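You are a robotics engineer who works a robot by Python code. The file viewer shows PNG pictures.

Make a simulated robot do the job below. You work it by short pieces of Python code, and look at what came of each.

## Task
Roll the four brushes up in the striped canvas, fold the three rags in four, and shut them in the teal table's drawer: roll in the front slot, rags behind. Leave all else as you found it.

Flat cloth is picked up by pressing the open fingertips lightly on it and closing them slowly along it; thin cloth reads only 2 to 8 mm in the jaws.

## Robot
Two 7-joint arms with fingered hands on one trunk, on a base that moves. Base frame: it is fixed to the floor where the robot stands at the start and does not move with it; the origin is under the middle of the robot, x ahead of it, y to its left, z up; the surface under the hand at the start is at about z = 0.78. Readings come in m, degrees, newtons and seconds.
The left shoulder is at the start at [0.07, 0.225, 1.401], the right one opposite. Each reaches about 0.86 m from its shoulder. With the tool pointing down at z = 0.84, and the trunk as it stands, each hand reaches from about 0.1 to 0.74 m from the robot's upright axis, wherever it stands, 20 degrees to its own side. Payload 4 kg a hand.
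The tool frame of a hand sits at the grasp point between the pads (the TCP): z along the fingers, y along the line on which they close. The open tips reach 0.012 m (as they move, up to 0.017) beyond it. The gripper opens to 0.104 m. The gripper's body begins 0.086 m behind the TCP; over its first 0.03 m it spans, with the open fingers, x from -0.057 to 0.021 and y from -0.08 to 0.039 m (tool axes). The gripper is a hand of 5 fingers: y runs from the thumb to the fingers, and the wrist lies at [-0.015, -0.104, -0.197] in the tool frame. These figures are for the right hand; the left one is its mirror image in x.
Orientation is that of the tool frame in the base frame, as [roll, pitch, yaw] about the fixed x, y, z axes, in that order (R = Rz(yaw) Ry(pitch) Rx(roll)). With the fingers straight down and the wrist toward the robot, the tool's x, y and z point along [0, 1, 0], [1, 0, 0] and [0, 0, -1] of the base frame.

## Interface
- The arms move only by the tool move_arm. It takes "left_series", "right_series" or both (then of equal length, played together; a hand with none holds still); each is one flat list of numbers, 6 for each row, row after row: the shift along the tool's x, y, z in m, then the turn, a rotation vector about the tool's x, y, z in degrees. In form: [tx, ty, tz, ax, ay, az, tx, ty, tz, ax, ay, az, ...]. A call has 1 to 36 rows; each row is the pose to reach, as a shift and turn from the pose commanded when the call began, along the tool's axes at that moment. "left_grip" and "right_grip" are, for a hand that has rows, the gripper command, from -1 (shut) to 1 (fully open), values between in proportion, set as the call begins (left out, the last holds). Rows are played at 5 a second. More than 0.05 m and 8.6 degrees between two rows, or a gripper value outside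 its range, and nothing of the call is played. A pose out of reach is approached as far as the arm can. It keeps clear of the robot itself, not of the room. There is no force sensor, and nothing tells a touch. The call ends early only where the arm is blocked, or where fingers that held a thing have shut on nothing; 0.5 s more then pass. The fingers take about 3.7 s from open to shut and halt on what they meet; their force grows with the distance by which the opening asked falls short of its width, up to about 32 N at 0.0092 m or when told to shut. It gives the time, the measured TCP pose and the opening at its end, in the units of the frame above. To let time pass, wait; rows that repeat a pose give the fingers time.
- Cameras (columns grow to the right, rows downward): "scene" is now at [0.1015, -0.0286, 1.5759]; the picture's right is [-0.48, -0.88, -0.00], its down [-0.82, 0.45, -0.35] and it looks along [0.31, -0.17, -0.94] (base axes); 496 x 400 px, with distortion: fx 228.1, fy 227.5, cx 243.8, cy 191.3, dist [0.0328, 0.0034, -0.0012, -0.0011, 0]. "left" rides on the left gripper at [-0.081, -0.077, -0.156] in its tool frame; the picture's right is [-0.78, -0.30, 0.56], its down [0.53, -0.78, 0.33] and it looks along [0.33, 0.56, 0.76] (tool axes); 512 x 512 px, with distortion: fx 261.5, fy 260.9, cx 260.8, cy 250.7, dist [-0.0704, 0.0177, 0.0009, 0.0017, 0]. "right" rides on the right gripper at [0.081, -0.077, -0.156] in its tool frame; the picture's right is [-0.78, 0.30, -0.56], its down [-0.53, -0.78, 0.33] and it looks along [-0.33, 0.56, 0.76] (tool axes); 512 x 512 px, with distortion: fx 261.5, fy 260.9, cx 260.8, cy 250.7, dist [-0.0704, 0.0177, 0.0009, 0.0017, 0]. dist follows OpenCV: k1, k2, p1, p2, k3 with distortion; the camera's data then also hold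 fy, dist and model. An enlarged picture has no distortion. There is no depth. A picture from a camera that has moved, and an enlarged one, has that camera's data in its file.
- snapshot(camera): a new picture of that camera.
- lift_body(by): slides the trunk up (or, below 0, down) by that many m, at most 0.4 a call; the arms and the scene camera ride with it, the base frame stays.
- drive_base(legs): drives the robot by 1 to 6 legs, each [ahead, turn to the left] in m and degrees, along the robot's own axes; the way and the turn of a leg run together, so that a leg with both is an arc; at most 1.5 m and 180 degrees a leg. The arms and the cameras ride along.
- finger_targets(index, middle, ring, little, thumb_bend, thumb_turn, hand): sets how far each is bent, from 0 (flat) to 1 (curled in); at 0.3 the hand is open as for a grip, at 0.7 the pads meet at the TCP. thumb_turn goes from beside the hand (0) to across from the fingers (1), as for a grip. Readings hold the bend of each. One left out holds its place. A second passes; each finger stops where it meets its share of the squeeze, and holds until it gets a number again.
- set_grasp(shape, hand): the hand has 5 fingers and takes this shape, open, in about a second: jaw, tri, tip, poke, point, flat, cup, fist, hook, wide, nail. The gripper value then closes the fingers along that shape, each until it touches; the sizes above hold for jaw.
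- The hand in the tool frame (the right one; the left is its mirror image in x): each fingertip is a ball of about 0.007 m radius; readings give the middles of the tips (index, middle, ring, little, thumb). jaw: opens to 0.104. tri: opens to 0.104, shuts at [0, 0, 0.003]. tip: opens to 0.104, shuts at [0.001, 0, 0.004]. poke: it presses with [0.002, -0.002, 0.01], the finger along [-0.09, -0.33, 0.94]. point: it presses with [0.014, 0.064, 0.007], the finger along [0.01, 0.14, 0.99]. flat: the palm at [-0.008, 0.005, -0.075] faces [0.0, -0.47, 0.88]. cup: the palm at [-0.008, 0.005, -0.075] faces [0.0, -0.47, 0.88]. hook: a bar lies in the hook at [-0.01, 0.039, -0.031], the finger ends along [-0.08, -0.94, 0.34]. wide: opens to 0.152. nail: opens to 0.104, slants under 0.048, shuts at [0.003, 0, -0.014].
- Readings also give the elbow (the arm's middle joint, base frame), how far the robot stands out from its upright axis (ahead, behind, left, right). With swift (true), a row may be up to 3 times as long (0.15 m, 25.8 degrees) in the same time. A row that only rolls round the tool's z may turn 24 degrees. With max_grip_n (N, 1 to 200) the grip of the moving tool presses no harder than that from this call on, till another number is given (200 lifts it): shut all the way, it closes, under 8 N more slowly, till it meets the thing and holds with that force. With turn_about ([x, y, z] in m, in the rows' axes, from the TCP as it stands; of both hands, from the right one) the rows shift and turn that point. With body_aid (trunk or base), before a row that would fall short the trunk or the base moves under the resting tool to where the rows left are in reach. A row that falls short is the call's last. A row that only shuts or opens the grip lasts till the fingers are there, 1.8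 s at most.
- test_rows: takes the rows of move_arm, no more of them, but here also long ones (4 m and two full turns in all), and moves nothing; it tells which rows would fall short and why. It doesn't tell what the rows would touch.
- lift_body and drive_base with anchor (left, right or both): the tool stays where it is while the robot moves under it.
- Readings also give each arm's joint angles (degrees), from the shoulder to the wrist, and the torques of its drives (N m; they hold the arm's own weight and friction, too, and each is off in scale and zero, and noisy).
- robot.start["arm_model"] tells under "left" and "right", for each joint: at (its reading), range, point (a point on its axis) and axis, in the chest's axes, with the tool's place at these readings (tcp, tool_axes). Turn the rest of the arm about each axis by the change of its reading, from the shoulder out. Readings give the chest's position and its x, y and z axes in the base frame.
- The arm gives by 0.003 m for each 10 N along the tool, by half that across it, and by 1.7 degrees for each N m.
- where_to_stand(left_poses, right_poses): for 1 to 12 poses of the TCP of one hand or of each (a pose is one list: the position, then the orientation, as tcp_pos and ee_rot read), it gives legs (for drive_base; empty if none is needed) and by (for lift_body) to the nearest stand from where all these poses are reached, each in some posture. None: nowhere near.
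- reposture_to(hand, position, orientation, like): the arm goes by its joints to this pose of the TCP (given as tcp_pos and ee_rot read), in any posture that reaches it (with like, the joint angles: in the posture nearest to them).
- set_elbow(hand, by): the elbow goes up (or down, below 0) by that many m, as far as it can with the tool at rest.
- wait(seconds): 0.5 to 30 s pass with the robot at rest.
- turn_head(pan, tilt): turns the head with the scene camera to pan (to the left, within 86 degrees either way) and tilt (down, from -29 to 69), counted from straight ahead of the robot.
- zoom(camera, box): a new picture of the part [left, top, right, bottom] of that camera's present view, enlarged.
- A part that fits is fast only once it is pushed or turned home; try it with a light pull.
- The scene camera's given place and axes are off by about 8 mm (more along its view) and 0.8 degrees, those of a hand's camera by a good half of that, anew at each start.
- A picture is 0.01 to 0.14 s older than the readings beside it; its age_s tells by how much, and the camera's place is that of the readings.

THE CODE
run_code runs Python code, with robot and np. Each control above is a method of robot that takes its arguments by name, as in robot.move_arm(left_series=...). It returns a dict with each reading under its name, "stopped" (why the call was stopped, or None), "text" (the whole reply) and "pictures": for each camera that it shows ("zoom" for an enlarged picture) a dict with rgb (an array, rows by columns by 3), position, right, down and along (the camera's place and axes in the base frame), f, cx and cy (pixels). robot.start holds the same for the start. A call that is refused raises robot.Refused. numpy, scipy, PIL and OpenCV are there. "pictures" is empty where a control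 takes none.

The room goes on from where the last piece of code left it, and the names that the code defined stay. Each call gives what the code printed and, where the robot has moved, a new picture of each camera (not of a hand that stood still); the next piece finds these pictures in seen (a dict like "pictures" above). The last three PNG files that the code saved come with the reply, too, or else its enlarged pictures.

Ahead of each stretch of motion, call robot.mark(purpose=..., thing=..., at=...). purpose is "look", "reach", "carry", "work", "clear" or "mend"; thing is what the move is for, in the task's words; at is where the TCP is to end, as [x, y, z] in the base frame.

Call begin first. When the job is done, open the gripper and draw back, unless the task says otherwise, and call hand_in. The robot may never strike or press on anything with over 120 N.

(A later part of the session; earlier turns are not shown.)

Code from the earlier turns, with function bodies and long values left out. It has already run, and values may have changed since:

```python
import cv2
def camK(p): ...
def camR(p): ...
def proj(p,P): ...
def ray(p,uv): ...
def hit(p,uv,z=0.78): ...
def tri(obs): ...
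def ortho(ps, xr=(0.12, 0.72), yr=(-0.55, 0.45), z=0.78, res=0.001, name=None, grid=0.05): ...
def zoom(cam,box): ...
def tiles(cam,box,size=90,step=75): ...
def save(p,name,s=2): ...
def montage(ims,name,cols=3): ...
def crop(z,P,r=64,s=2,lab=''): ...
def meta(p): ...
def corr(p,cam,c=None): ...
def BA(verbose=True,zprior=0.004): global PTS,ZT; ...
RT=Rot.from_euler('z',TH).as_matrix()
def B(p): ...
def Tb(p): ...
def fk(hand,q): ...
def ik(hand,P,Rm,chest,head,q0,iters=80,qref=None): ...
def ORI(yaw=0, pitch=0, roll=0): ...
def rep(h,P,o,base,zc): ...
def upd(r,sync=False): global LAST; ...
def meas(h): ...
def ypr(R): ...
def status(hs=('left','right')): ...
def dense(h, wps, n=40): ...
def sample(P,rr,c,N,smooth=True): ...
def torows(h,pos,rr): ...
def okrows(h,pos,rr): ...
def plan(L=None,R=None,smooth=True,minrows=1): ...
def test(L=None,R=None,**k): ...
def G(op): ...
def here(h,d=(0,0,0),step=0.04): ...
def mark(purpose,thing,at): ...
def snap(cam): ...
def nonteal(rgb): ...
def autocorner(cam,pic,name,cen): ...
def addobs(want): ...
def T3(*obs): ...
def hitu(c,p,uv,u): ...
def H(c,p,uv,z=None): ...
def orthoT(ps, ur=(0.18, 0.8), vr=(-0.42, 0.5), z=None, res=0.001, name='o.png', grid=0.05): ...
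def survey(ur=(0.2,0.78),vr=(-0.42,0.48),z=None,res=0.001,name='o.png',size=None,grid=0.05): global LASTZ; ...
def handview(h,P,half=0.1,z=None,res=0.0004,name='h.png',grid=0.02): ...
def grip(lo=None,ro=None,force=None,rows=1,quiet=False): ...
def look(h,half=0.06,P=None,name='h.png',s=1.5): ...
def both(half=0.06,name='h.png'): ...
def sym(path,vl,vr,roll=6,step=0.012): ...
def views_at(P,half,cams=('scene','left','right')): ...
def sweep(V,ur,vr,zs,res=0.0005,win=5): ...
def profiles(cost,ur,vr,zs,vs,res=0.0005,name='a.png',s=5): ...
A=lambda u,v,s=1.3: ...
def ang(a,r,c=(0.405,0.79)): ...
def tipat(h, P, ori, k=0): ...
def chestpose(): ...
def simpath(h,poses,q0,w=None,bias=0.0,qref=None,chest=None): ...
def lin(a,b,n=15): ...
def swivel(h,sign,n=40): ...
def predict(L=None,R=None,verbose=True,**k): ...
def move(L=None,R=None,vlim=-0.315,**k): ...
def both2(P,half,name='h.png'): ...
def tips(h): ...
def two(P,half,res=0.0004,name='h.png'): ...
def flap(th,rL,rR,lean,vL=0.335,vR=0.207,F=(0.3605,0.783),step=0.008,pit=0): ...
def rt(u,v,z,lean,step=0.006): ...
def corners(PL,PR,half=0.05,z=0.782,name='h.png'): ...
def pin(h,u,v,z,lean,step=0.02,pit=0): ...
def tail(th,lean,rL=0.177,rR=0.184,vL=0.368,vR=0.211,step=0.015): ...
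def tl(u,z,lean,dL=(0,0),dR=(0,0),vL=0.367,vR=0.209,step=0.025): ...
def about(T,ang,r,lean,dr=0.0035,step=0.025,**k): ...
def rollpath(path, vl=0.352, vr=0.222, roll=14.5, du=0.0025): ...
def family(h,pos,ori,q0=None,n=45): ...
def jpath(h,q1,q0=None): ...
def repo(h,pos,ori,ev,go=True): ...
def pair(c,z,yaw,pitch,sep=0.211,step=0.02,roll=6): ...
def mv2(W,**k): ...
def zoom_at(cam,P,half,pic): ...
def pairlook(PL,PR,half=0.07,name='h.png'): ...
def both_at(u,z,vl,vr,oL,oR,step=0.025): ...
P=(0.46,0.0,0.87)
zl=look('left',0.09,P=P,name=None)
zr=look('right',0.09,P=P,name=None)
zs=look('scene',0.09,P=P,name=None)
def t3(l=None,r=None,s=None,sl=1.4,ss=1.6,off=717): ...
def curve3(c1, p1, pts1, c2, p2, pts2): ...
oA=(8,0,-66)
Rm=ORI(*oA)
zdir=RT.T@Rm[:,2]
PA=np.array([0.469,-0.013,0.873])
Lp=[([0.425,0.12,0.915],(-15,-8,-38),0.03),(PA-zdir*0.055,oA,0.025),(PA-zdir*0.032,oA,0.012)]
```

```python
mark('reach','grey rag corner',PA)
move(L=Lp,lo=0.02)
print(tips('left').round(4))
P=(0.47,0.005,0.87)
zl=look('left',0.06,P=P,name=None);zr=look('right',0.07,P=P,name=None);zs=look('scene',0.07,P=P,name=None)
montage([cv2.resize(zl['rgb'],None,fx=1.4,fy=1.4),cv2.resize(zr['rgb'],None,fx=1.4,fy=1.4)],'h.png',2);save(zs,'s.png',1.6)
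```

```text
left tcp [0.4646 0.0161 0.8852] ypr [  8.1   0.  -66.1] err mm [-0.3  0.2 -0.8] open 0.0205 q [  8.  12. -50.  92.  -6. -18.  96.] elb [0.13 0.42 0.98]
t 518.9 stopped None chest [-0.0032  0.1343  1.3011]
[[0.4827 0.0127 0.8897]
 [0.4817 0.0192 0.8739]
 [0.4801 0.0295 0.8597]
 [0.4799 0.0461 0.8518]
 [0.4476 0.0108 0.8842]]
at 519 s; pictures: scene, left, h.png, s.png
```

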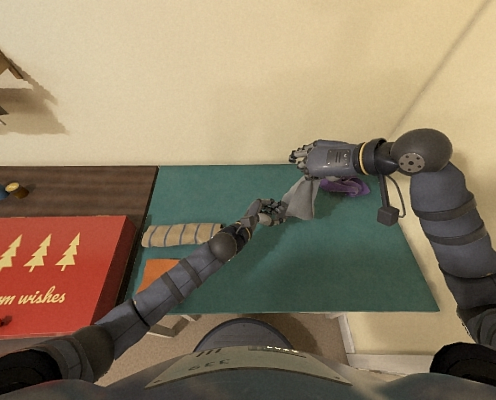

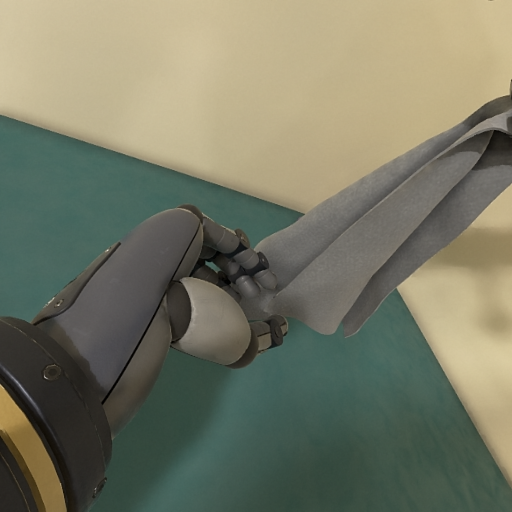

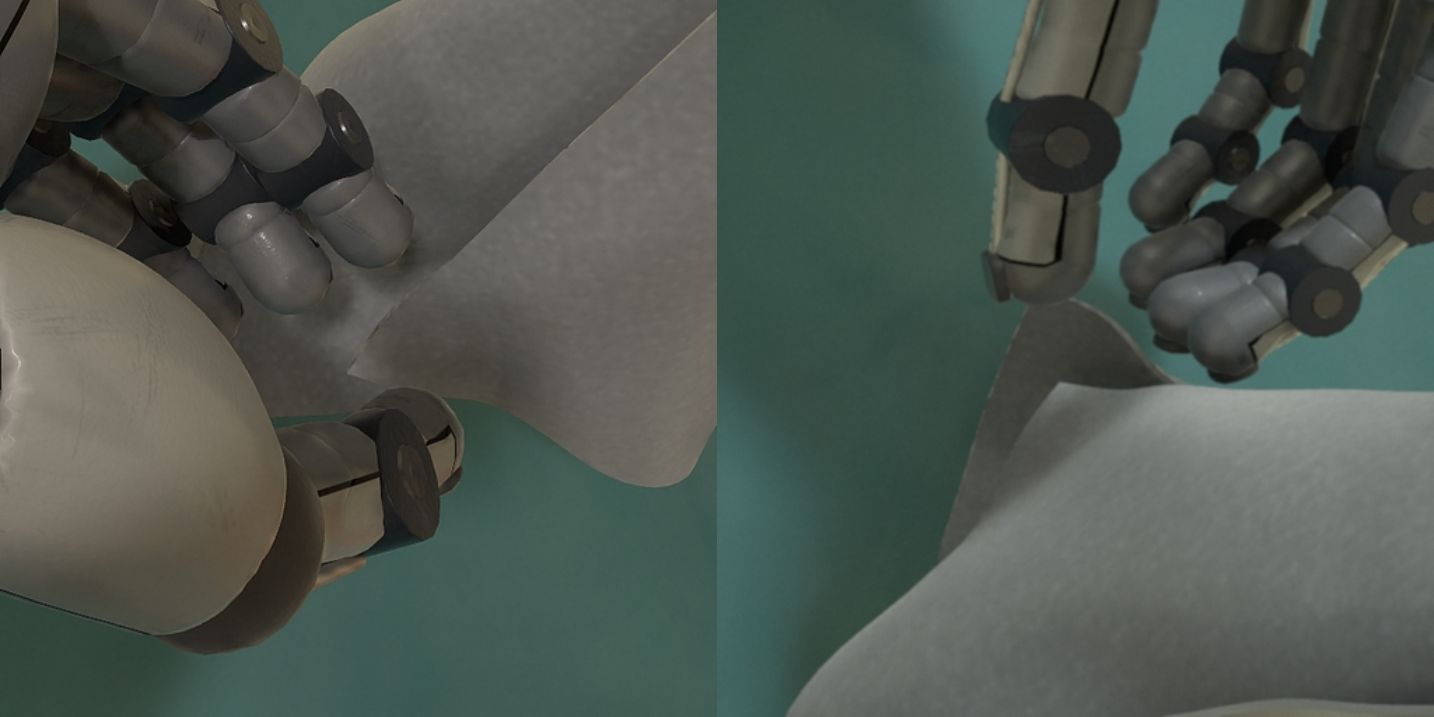

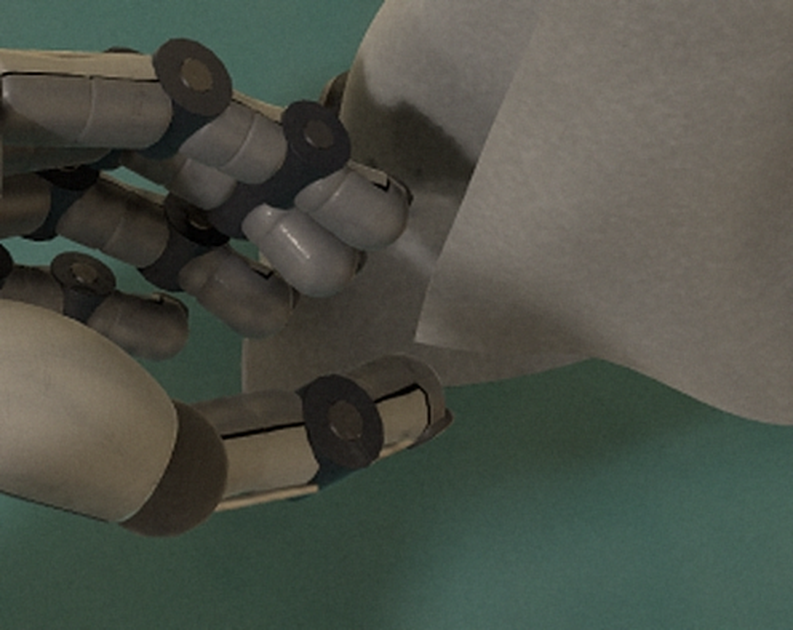

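```python
PA=np.array([0.472,-0.014,0.875])
move(L=[(PA+[-0.002,0.015,0.006],oA,0.008),(PA,oA,0.008)],quiet=True)
grip(0,None,12,rows=5)
zl=look('left',0.06,P=P,name=None);zr=look('right',0.07,P=P,name=None);zs=look('scene',0.07,P=P,name=None)
montage([cv2.resize(zl['rgb'],None,fx=1.4,fy=1.4),cv2.resize(zr['rgb'],None,fx=1.4,fy=1.4)],'h.png',2);save(zs,'s.png',1.6)
```

```text
left open 0.0 err [-0.8  0.4 -1.2] tips [[-7.2, 2.9, 3.9], [11.3, 3.2, 4.7], [26.4, 0.4, -0.6], [43.9, 1.8, -12.3], [0.2, -5.5, 3.8]] t 523.0
at 523 s; pictures: scene, left, h.png, s.png
```

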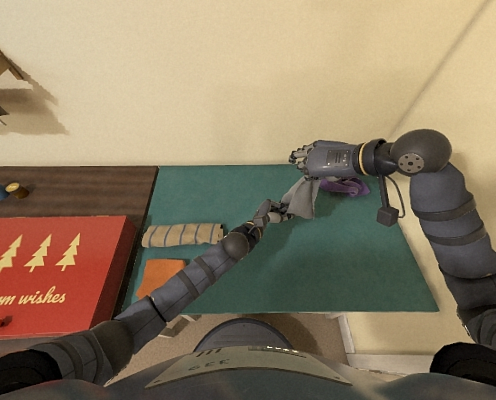

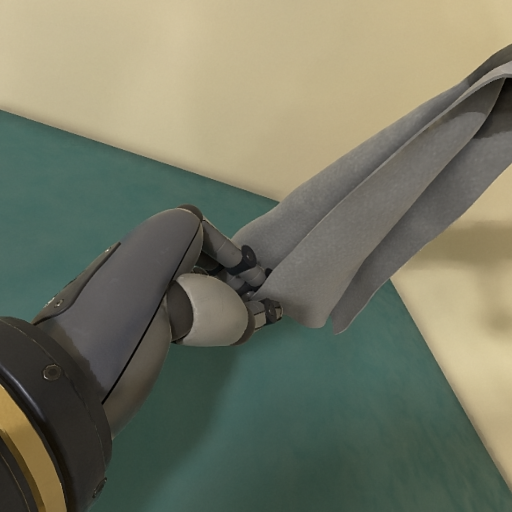

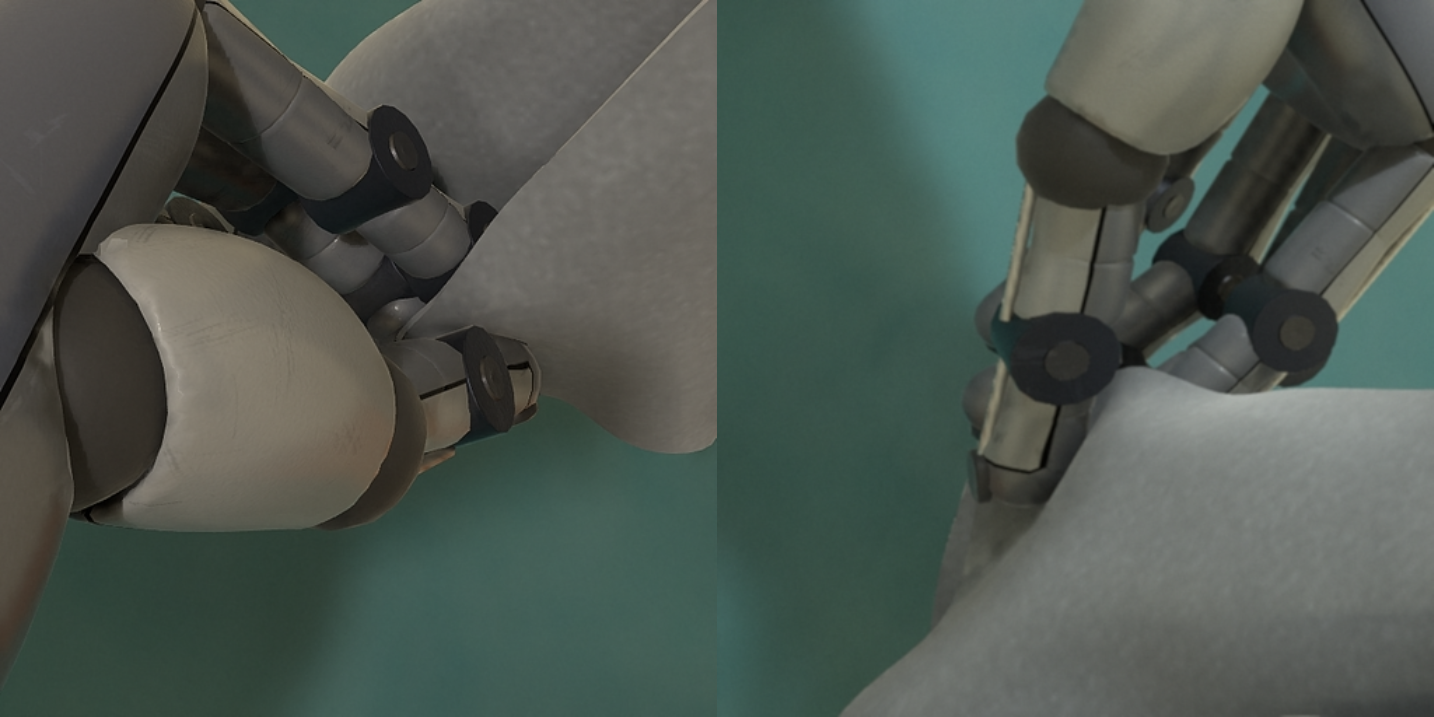

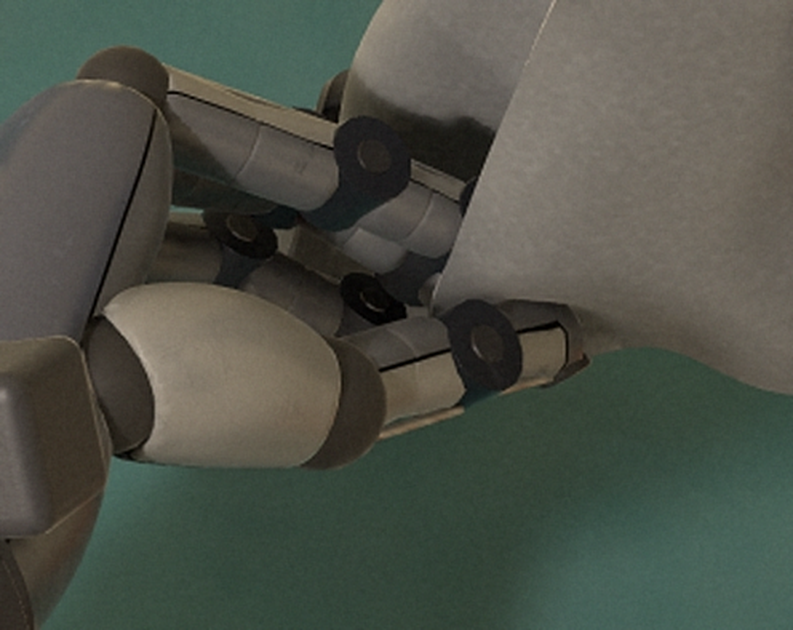

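```python
mark('work','spread the grey rag',(0.56,0.128,1.04))
Lp=[];Rp=[]
for a,D,oL,oR in ((30,(0.49,-0.04,1.062),(6,-5,-52),(80,-5,-28)),(60,(0.525,-0.048,1.055),(3,-12,-33),(80,-5,-28)),(90,(0.56,-0.05,1.045),(0,-18,-12),(82,-5,-26))):
    D=np.array(D);Lp.append((D+0.176*np.array([0,np.sin(np.radians(a)),-np.cos(np.radians(a))]),oL,0.025));Rp.append((D,oR,0.025))
move(L=Lp,R=Rp)
both2((0.57,0.04,0.93),0.17)
z=look('scene',0.17,P=(0.57,0.04,0.95),name='s.png',s=1.8)
```

```text
left tcp [0.5594 0.1256 1.0444] ypr [ -0.2 -17.9 -11.9] err mm [-0.6 -0.4 -0.6] open 0.0 q [ 46.  21. -61. 111.   6. -80.  70.] elb [0.3  0.46 1.09]
right tcp [ 0.5607 -0.0496  1.0447] ypr [ 81.8  -4.8 -26.3] err mm [ 0.7  0.4 -0.3] open 0.0 q [ 29.  32. -15. 106.  64. -79. -60.] elb [ 0.22 -0.26  1.06]
t 525.8 stopped None chest [-0.0031  0.1344  1.3021]
at 530 s; pictures: scene, right, left, h.png, s.png
```

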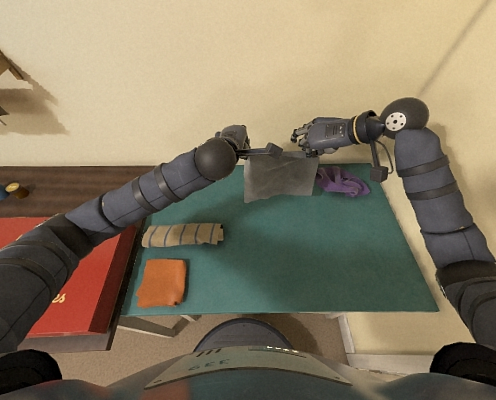

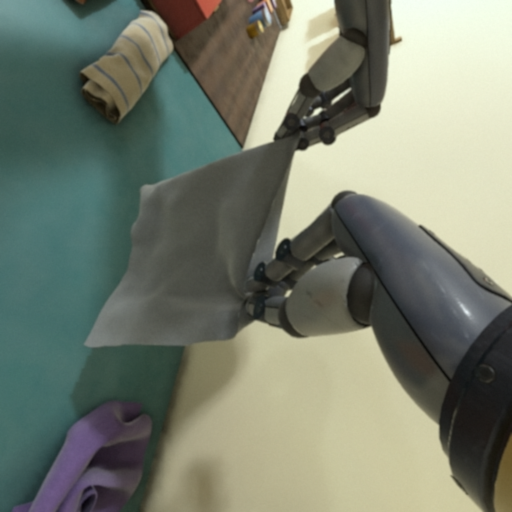

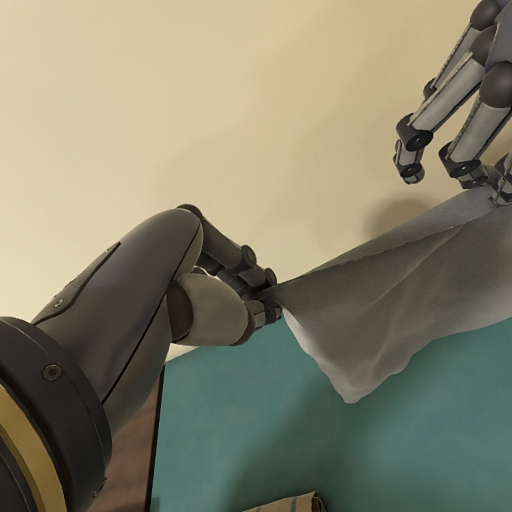

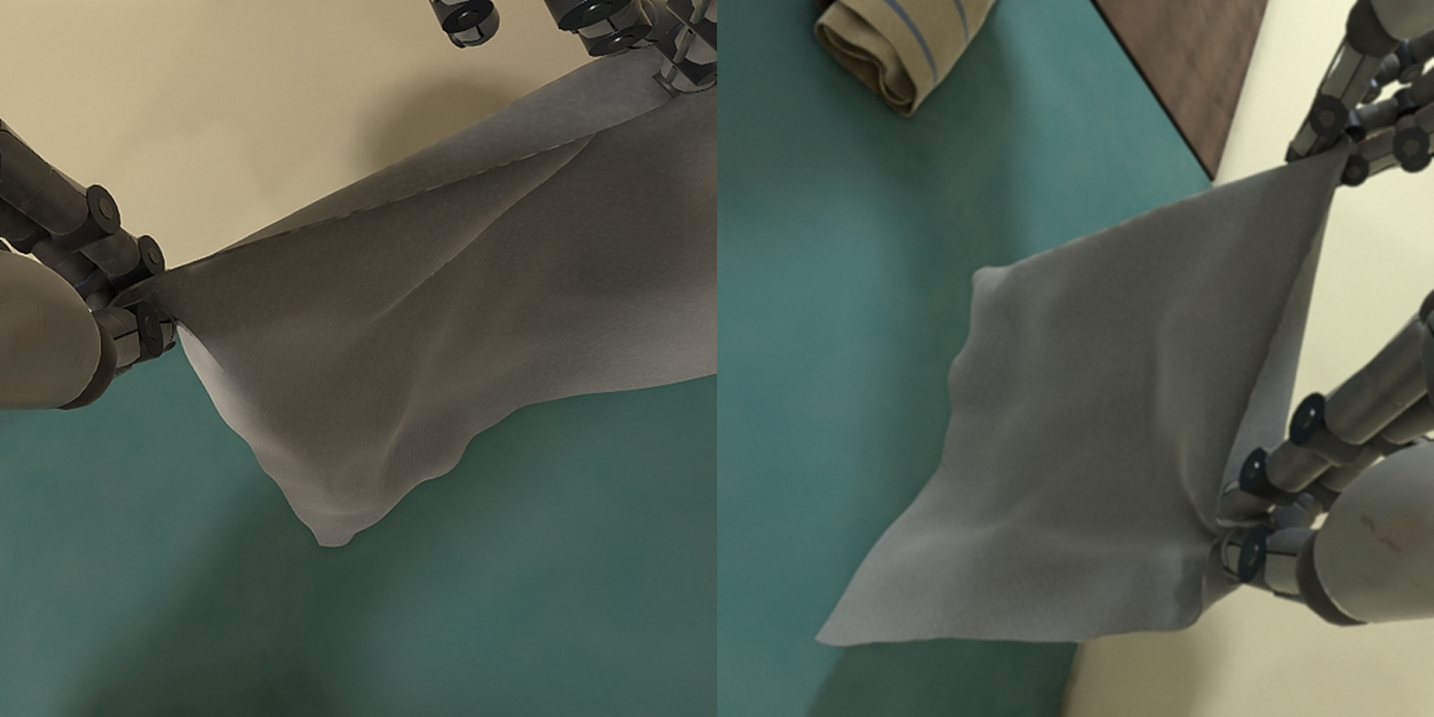

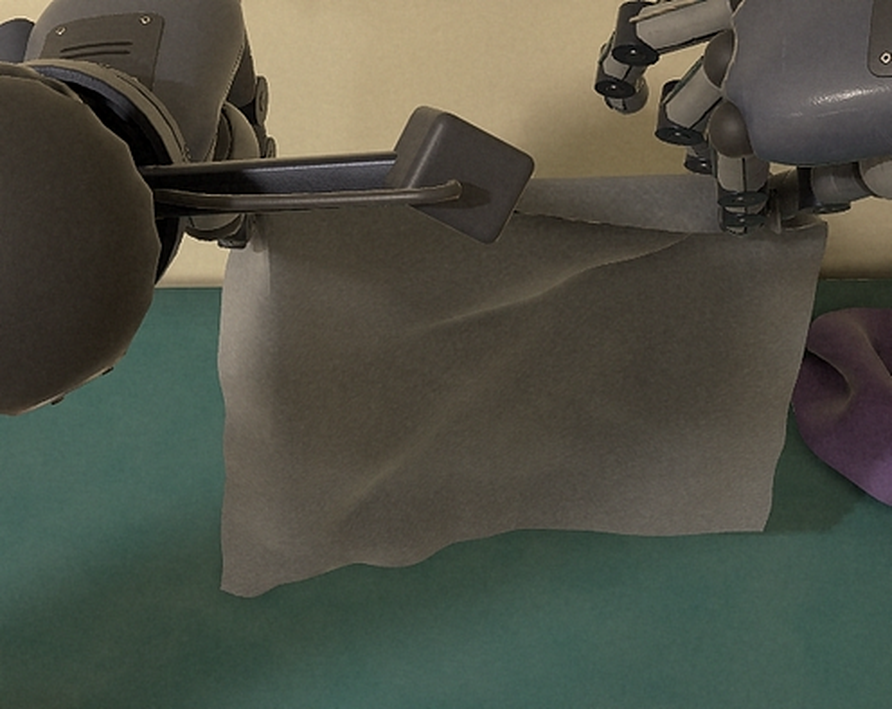

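```python
P=(0.57,0.03,0.83)
zl=look('left',0.16,P=P,name=None);zr=look('right',0.16,P=P,name=None);zs=look('scene',0.16,P=P,name=None)
montage([cv2.resize(zl['rgb'],None,fx=1.4,fy=1.4),cv2.resize(zr['rgb'],None,fx=1.4,fy=1.4)],'h.png',2);save(zs,'s.png',1.6)
```

```text
at 530 s; pictures: h.png, s.png
```

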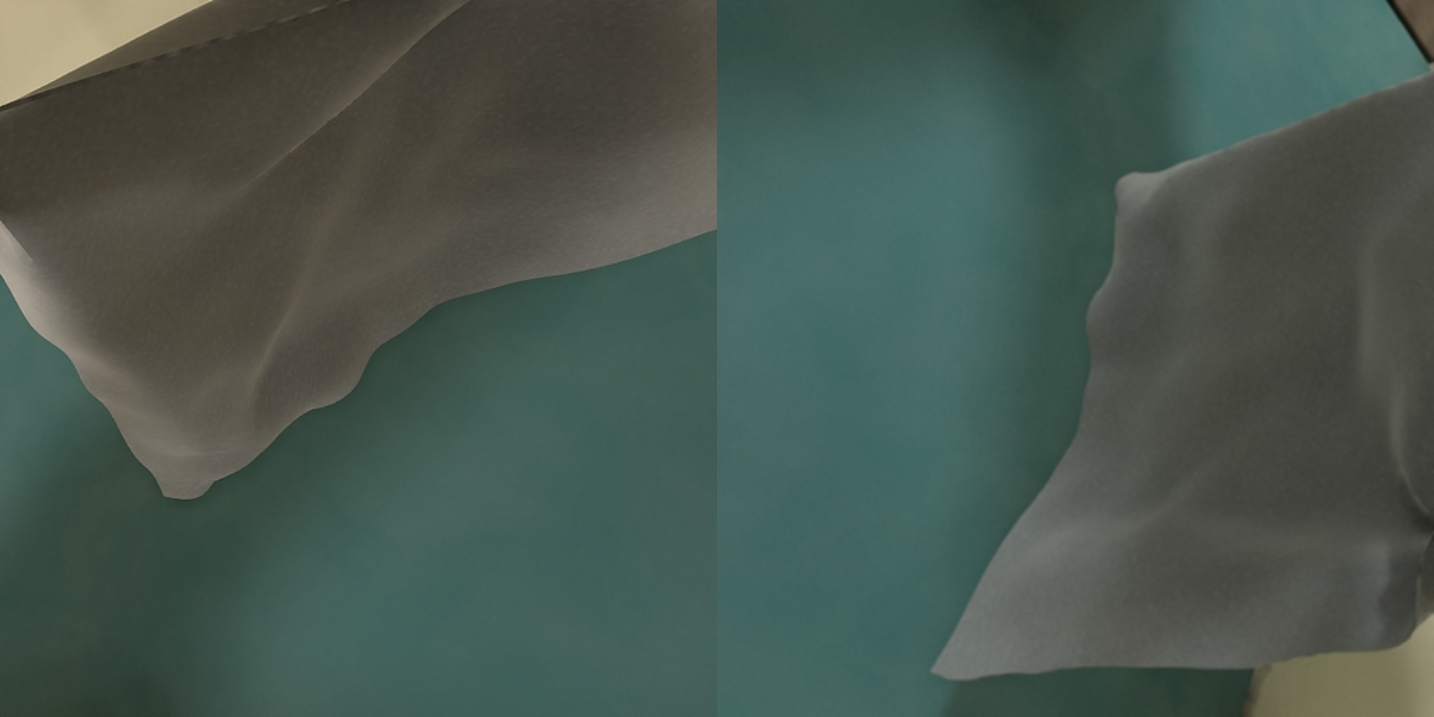

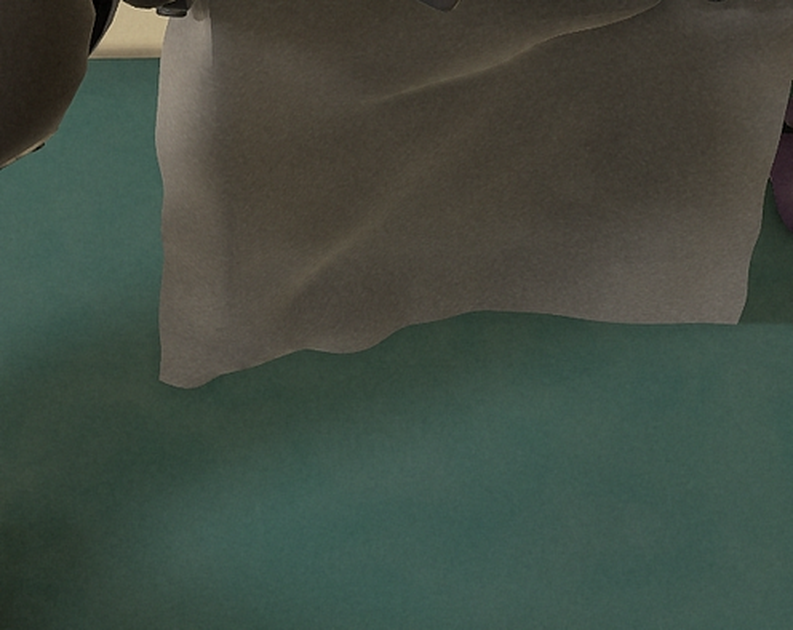

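```python
print('B',t3((163,495),(1130,173),(160,380)))
print('C',t3(None,(931,671),(738,324)))
print('mid',t3((440,303),(1080,432),(478,311)))
```

```text
B (array([0.5517, 0.1281, 0.8179]), [0.0007, 0.0004, 0.0004])
C (array([ 0.5569, -0.1001,  0.8459]), [0.0008, 0.0008])
mid (array([ 0.5753, -0.0013,  0.8316]), [0.0002, 0.0013, 0.0014])
at 530 s; pictures: none, as the robot has not moved
```

```python
La=[([0.592,0.126,1.015],(0,-18,-12),0.012)];Ra=[([0.592,-0.049,0.988],(82,-5,-25),0.012)]
Lb=[([0.47,0.128,0.935],(-4,-12,-10),0.048),([0.36,0.128,0.842],(-10,-6,-8),0.045),([0.325,0.128,0.812],(-12,-4,-7),0.025),([0.31,0.128,0.80],(-12,-3,-6),0.012)]
Rb=[([0.475,-0.049,0.913],(84,-5,-18),0.048),([0.378,-0.049,0.832],(85,-4,-12),0.045),([0.347,-0.049,0.808],(85,-3,-9),0.025),([0.333,-0.049,0.797],(85,-3,-8),0.012)]
test(La+Lb,Ra+Rb);predict(La+Lb,Ra+Rb,True)
```

```text
rows 20 every row is in reach
left fingertips at the last pose, as now bent (base frame): [[0.327, 0.065, 0.796], [0.333, 0.083, 0.795], [0.337, 0.099, 0.797], [0.343, 0.115, 0.807], [0.322, 0.076, 0.796]]
right fingertips at the last pose, as now bent (base frame): [[0.315, -0.1, 0.792], [0.332, -0.103, 0.795], [0.358, -0.067, 0.803], [0.371, -0.07, 0.819], [0.319, -0.114, 0.793]]
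left end q [ 17.  27. -83. 114. -17. -72.  79.] elbow end [0.16 0.49 1.01] v range [0.453 0.496] zmin 1.014 wrist v min 0.182 wrist zmin 0.989
right end q [-13.  35. -16. 109.  64. -62. -74.] elbow end [ 0.03 -0.28  1.03] v range [-0.277 -0.243] zmin 1.028 wrist v min -0.164 wrist zmin 0.989
at 530 s; pictures: scene
```

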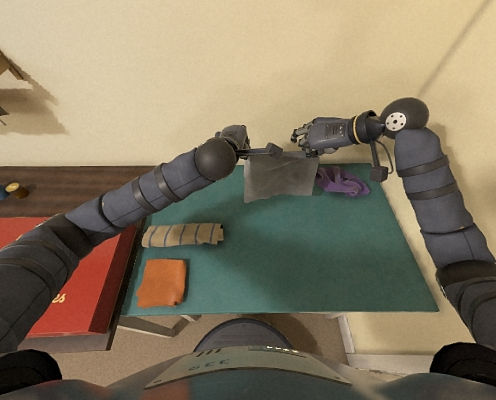

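```python
La=[([0.595,0.126,1.018],(0,-18,-12),0.022)];Ra=[([0.595,-0.049,0.991],(82,-5,-25),0.022)]
o=plan(La+Lb,Ra+Rb);print(np.round(Tb(o['left'][0]),3).tolist())
mark('work','lay the grey rag flat',(0.31,0.128,0.80))
move(L=La+Lb,R=Ra+Rb)
survey((0.25,0.65),(-0.18,0.22),res=0.0005)
both2((0.42,0.03,0.79),0.17)
```

```text
[[0.571, 0.126, 1.044], [0.587, 0.126, 1.039], [0.594, 0.126, 1.031], [0.595, 0.126, 1.021], [0.586, 0.126, 1.007], [0.554, 0.127, 0.986], [0.512, 0.127, 0.962], [0.474, 0.128, 0.938], [0.444, 0.128, 0.914], [0.413, 0.128, 0.889], [0.385, 0.128, 0.864], [0.362, 0.128, 0.844], [0.344, 0.128, 0.828], [0.33, 0.128, 0.816], [0.319, 0.128, 0.807], [0.312, 0.128, 0.802], [0.31, 0.128, 0.8]]
left tcp [0.3091 0.1278 0.7994] ypr [-11.9  -3.   -6.2] err mm [-0.9 -0.2 -0.6] open 0.0 q [ 17.  27. -83. 114. -17. -72.  79.] elb [0.16 0.49 1.01]
right tcp [ 0.333  -0.0491  0.7972] ypr [85.1 -3.1 -8. ] err mm [ 0.  -0.1  0.2] open 0.0 q [-13.  35. -16. 109.  64. -62. -74.] elb [ 0.02 -0.28  1.03]
t 533.7 stopped None chest [-0.003   0.1343  1.3014]
at 534 s; pictures: scene, right, left, o.png, h.png
```

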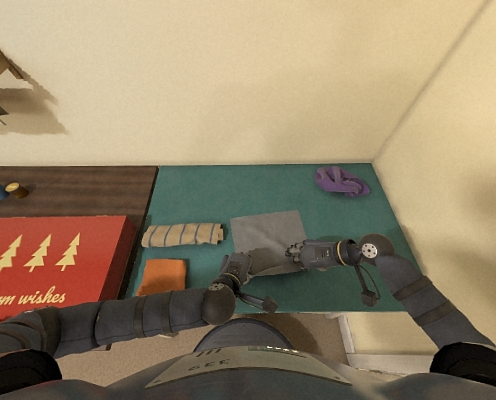

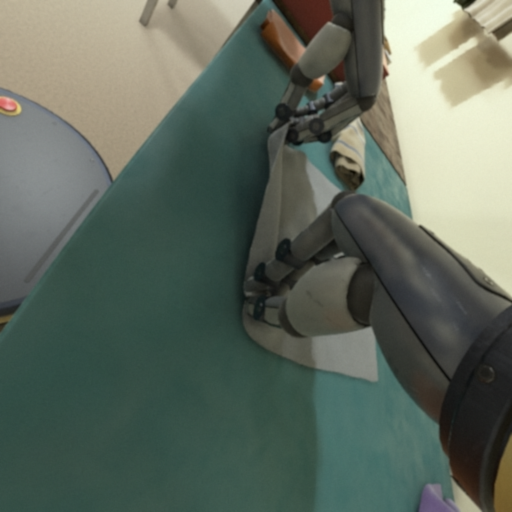

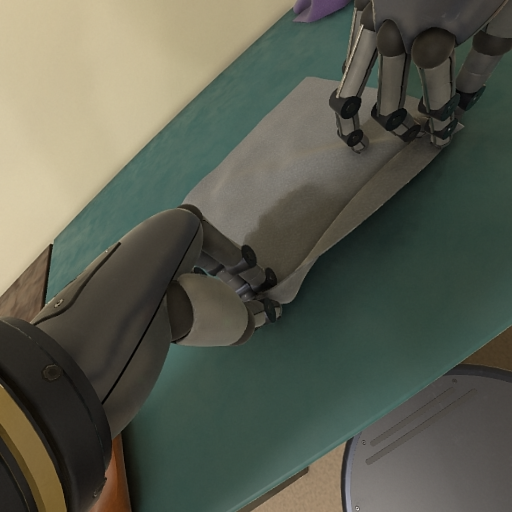

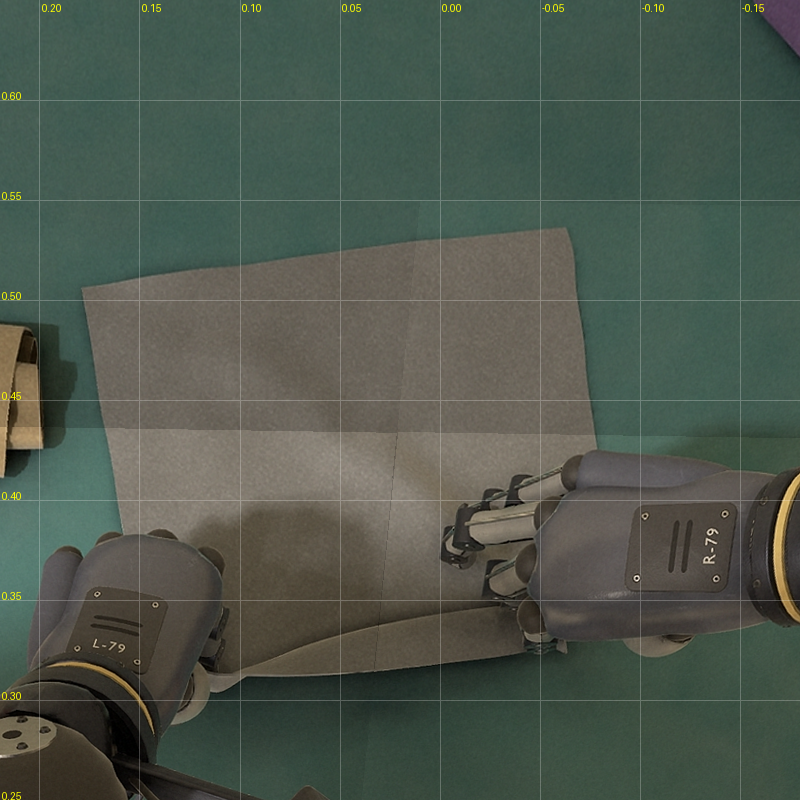

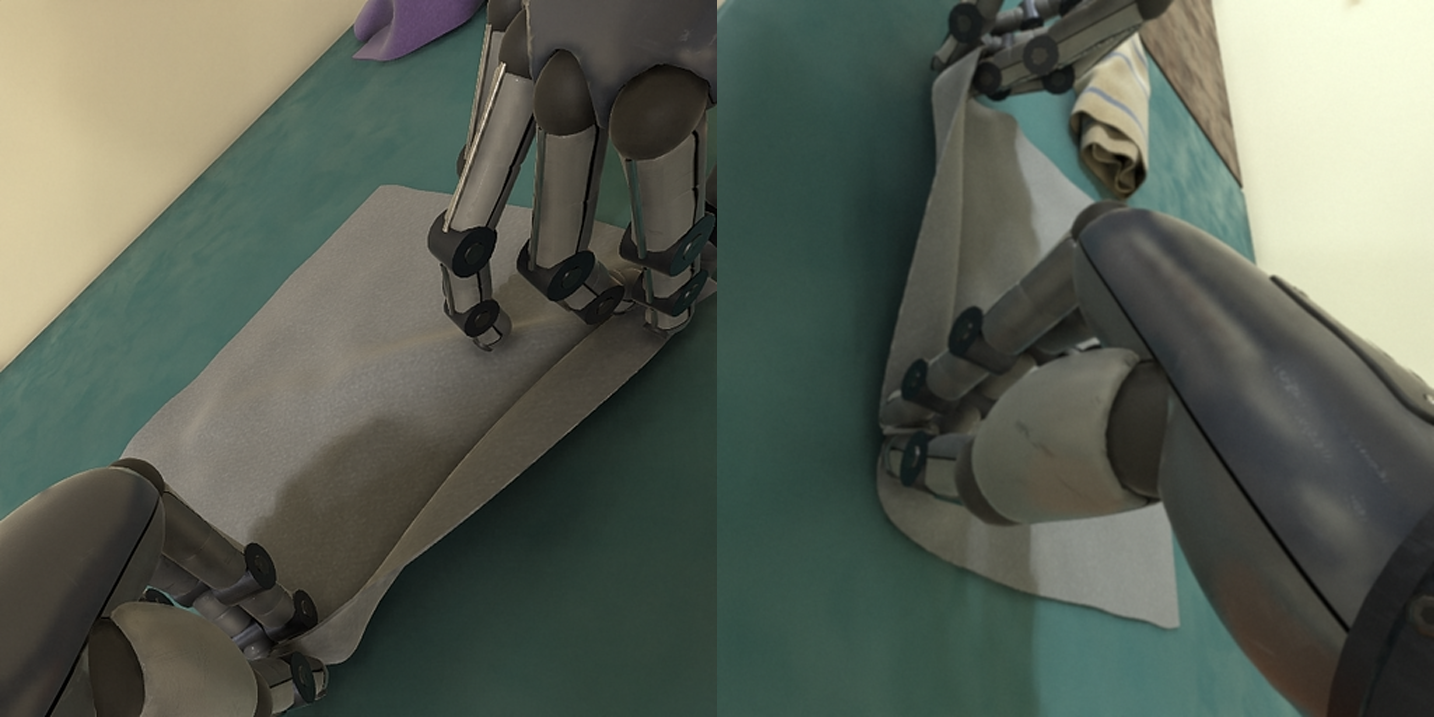

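```python
move(L=[([0.30,0.128,0.801],(-12,-3,-6),0.01),([0.292,0.128,0.799],(-12,-3,-6),0.01)],R=[([0.31,-0.047,0.803],(88,-3,-8),0.01),([0.292,-0.046,0.7935],(90,-3,-8),0.008)],quiet=True)
survey((0.22,0.58),(-0.16,0.22),res=0.0005)
pairlook((0.30,0.12,0.79),(0.30,-0.045,0.79),0.07)
```

```text
at 535 s; pictures: scene, right, left, o.png, h.png
```

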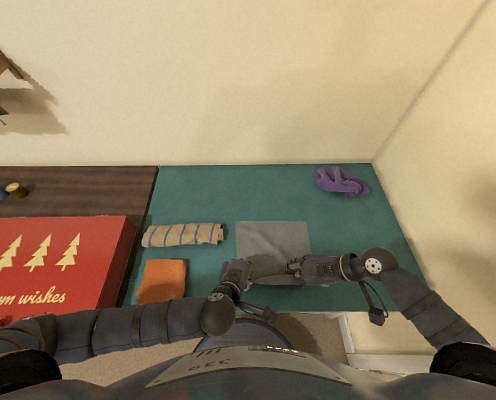

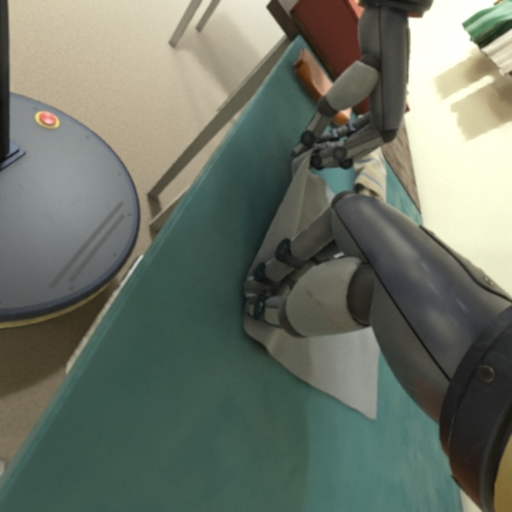

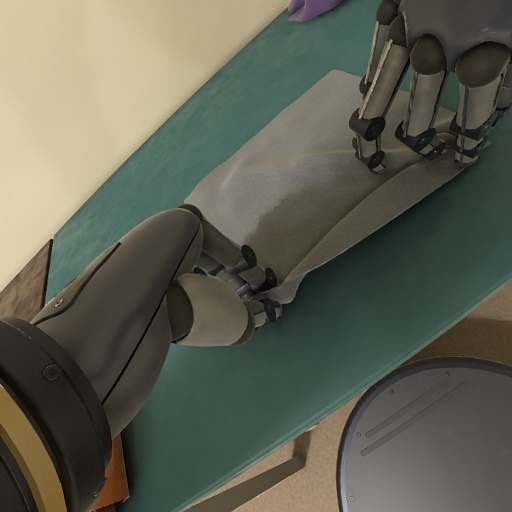

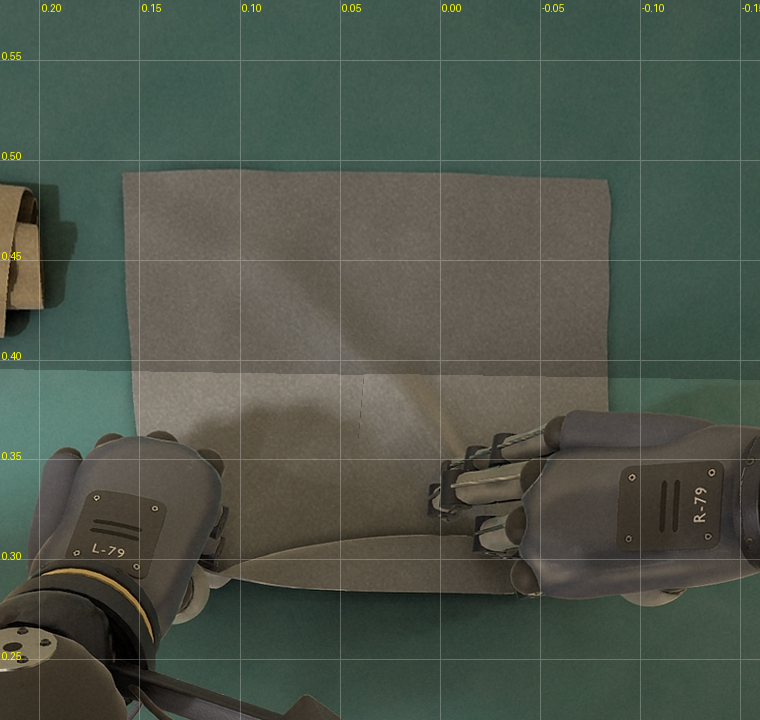

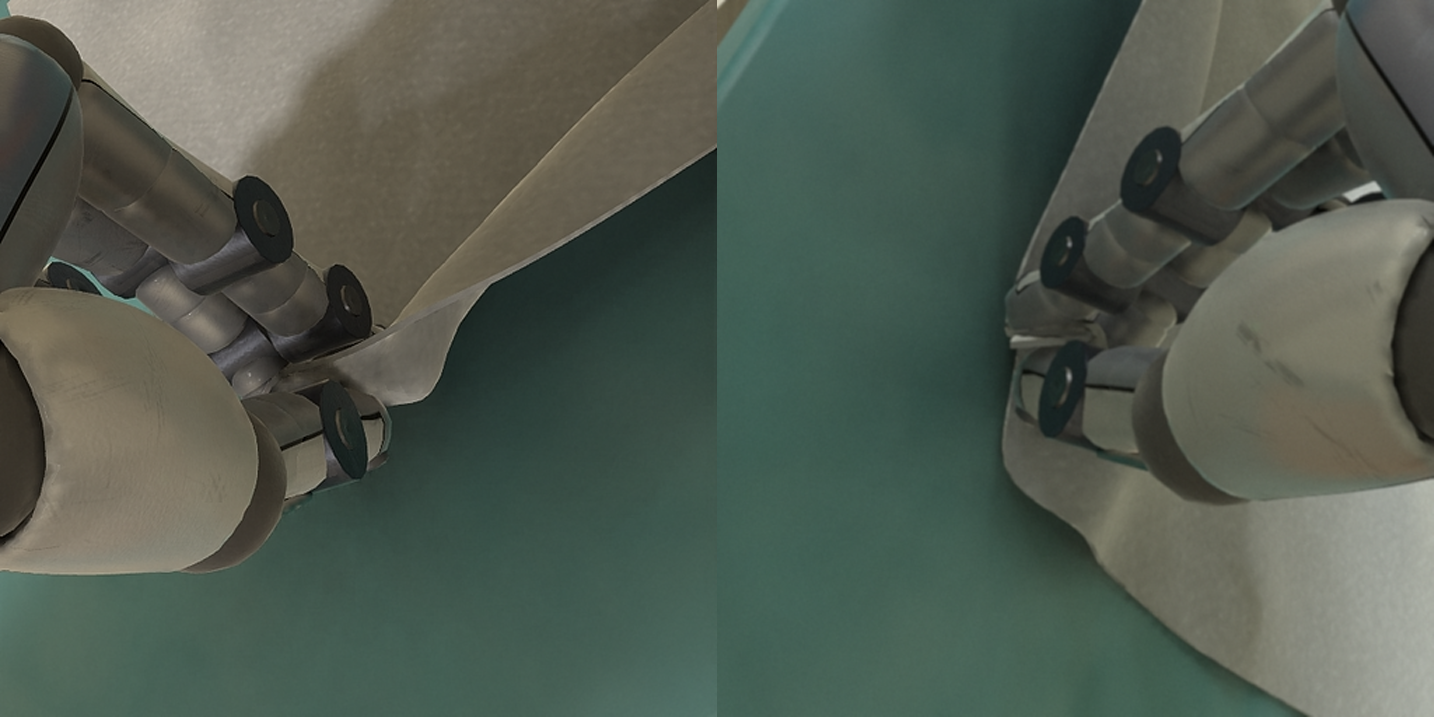

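```python
mark('clear','grey rag',(0.28,0.128,0.81))
move(L=[([0.272,0.130,0.798],(-12,-3,-6),0.004),([0.262,0.132,0.80],(-10,-3,-6),0.006)],R=[([0.289,-0.064,0.7925],(90,-3,-8),0.003),([0.287,-0.066,0.795],(90,-3,-8),0.002)],lo=0.034,ro=0.034,quiet=True)
mark('reach','grey rag',(0.371,0.131,0.791))
Lp=[([0.275,0.134,0.825],(-7,-3,-7),0.015),([0.35,0.134,0.842],(0,-2.5,-7),0.02)]
Rp=[([0.295,-0.07,0.828],(75,-3,-5),0.015),([0.35,-0.066,0.842],(0,-2.5,7),0.02,16)]
move(L=Lp,R=Rp)
survey((0.22,0.58),(-0.16,0.22),res=0.0005)
both2((0.35,0.035,0.79),0.17)
```

```text
left tcp [0.3491 0.1336 0.8415] ypr [-0.  -2.4 -6.8] err mm [-0.9 -0.4 -0.5] open 0.0353 q [ 18.  24. -76. 117. -14. -83.  81.] elb [0.17 0.47 1.01]
right tcp [ 0.35   -0.0666  0.8418] ypr [ 0.  -2.4  6.8] err mm [ 0.  -0.6 -0.2] open 0.0341 q [-28.   8.  -2. 127.   8. -59.   8.] elb [-0.07 -0.14  1.  ]
t 540.8 stopped None chest [-0.0031  0.134   1.3023]
at 541 s; pictures: scene, right, left, o.png, h.png
```

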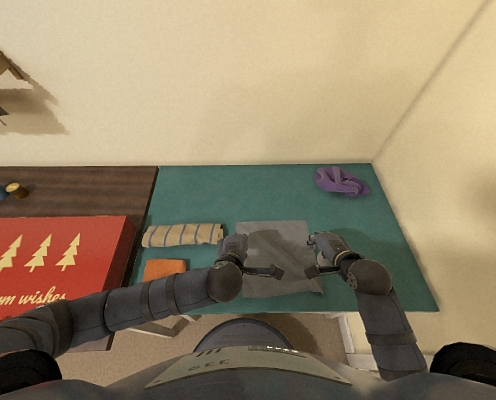

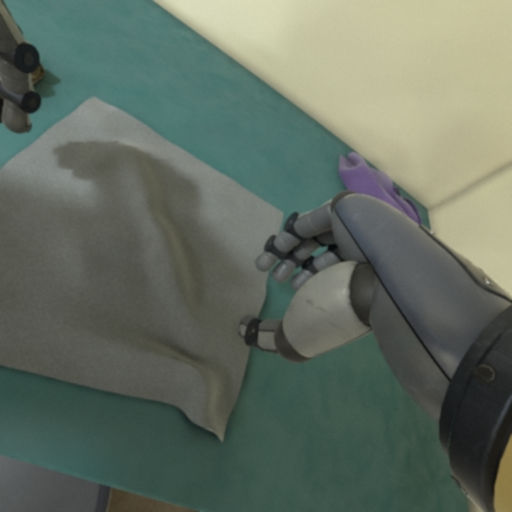

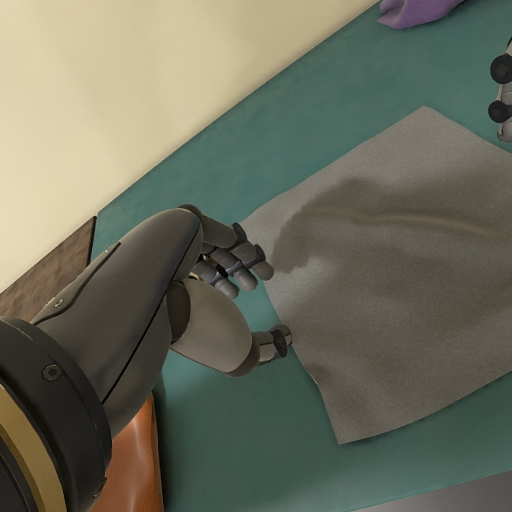

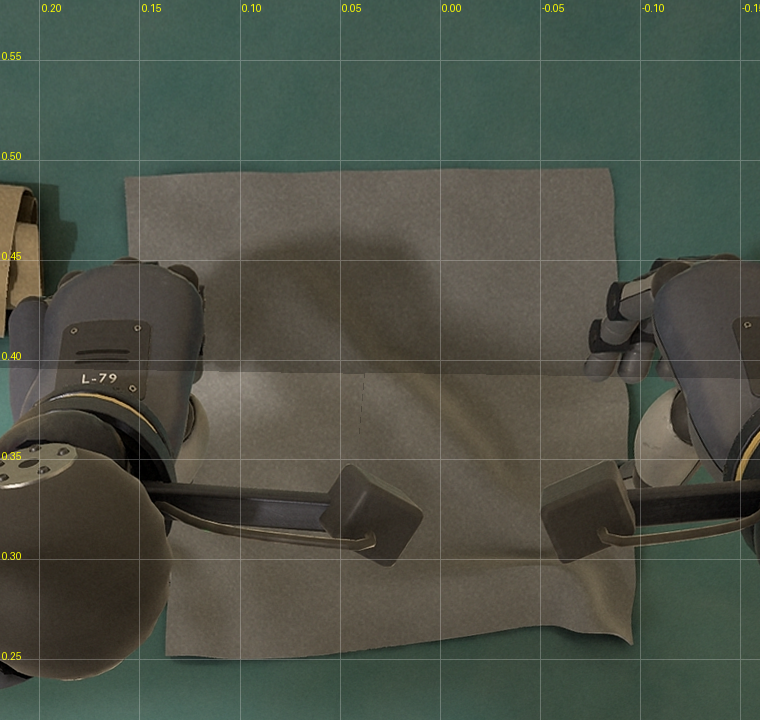

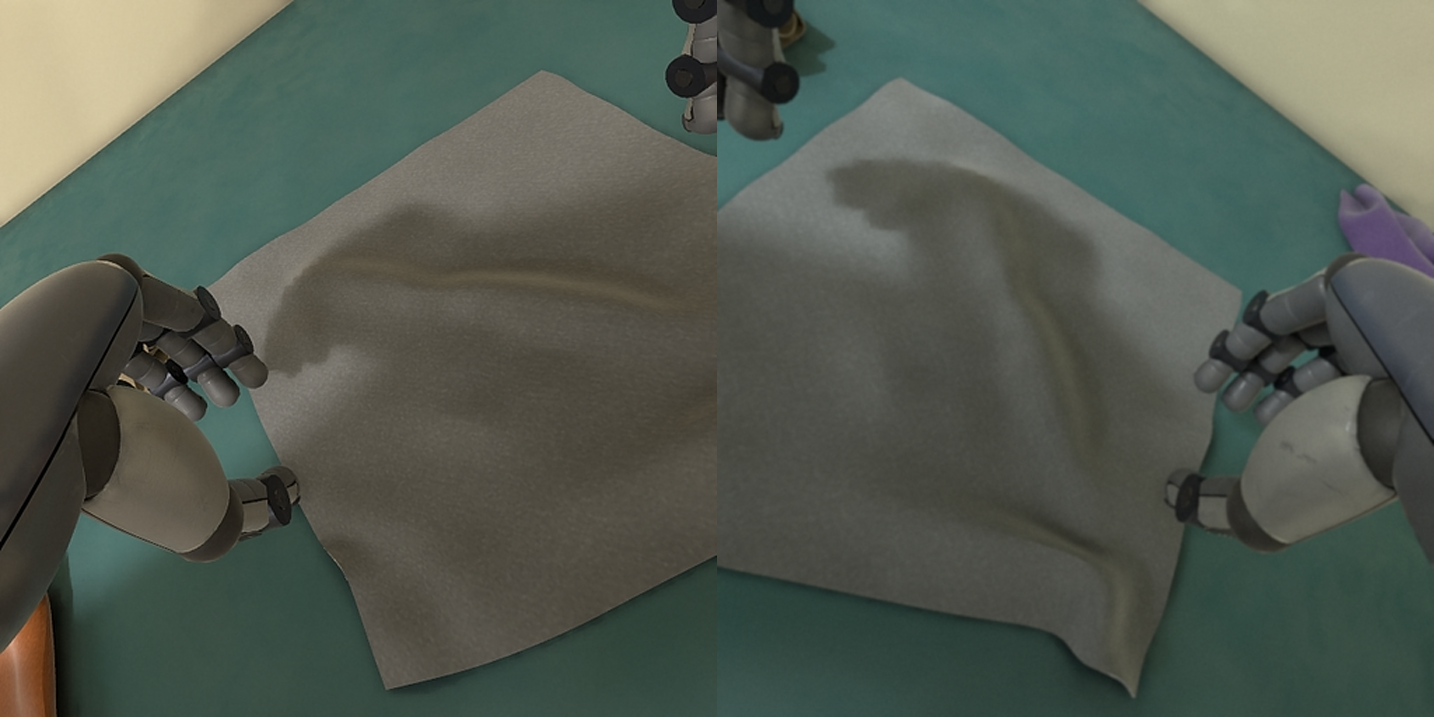

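```python
c=(0.374,0.028);yw=2;sep=0.198
mv2([pair(c,0.808,yw,-2,sep,0.018,4.5),pair(c,0.7912,yw,-2,sep,0.006,4.5)],quiet=True)
print(tips('left').round(4));print(tips('right').round(4))
pairlook((0.372,0.127,0.785),(0.376,-0.07,0.785),0.06,'a.png')
mark('work','fold the grey rag in half',(0.372,0.127,0.925))
grip(0,0,12,rows=7)
pairlook((0.372,0.127,0.785),(0.376,-0.07,0.785),0.06)
```

```text
[[0.3935 0.1209 0.7902]
 [0.3929 0.1388 0.7892]
 [0.3928 0.155  0.7912]
 [0.3953 0.1709 0.8028]
 [0.3453 0.126  0.7894]]
[[ 0.4012 -0.0637  0.7903]
 [ 0.4024 -0.0809  0.7893]
 [ 0.4037 -0.0985  0.7927]
 [ 0.405  -0.1133  0.8036]
 [ 0.3526 -0.0718  0.7903]]
left open 0.0 err [-0.7 -0.6  2.9] tips [[-8.0, 3.2, 4.0], [10.8, 2.7, 5.5], [27.3, 0.4, 0.6], [42.2, 2.3, -12.3], [-0.1, -10.7, 3.9]] t 545.8
right open 0.0 err [-0.1  0.   2.3] tips [[7.0, 4.8, 4.9], [-11.4, 0.3, 4.8], [-27.2, -0.3, 1.3], [-42.4, 1.2, -11.7], [1.1, -8.7, 4.5]] t 545.8
at 546 s; pictures: scene, right, left, a.png, h.png
```

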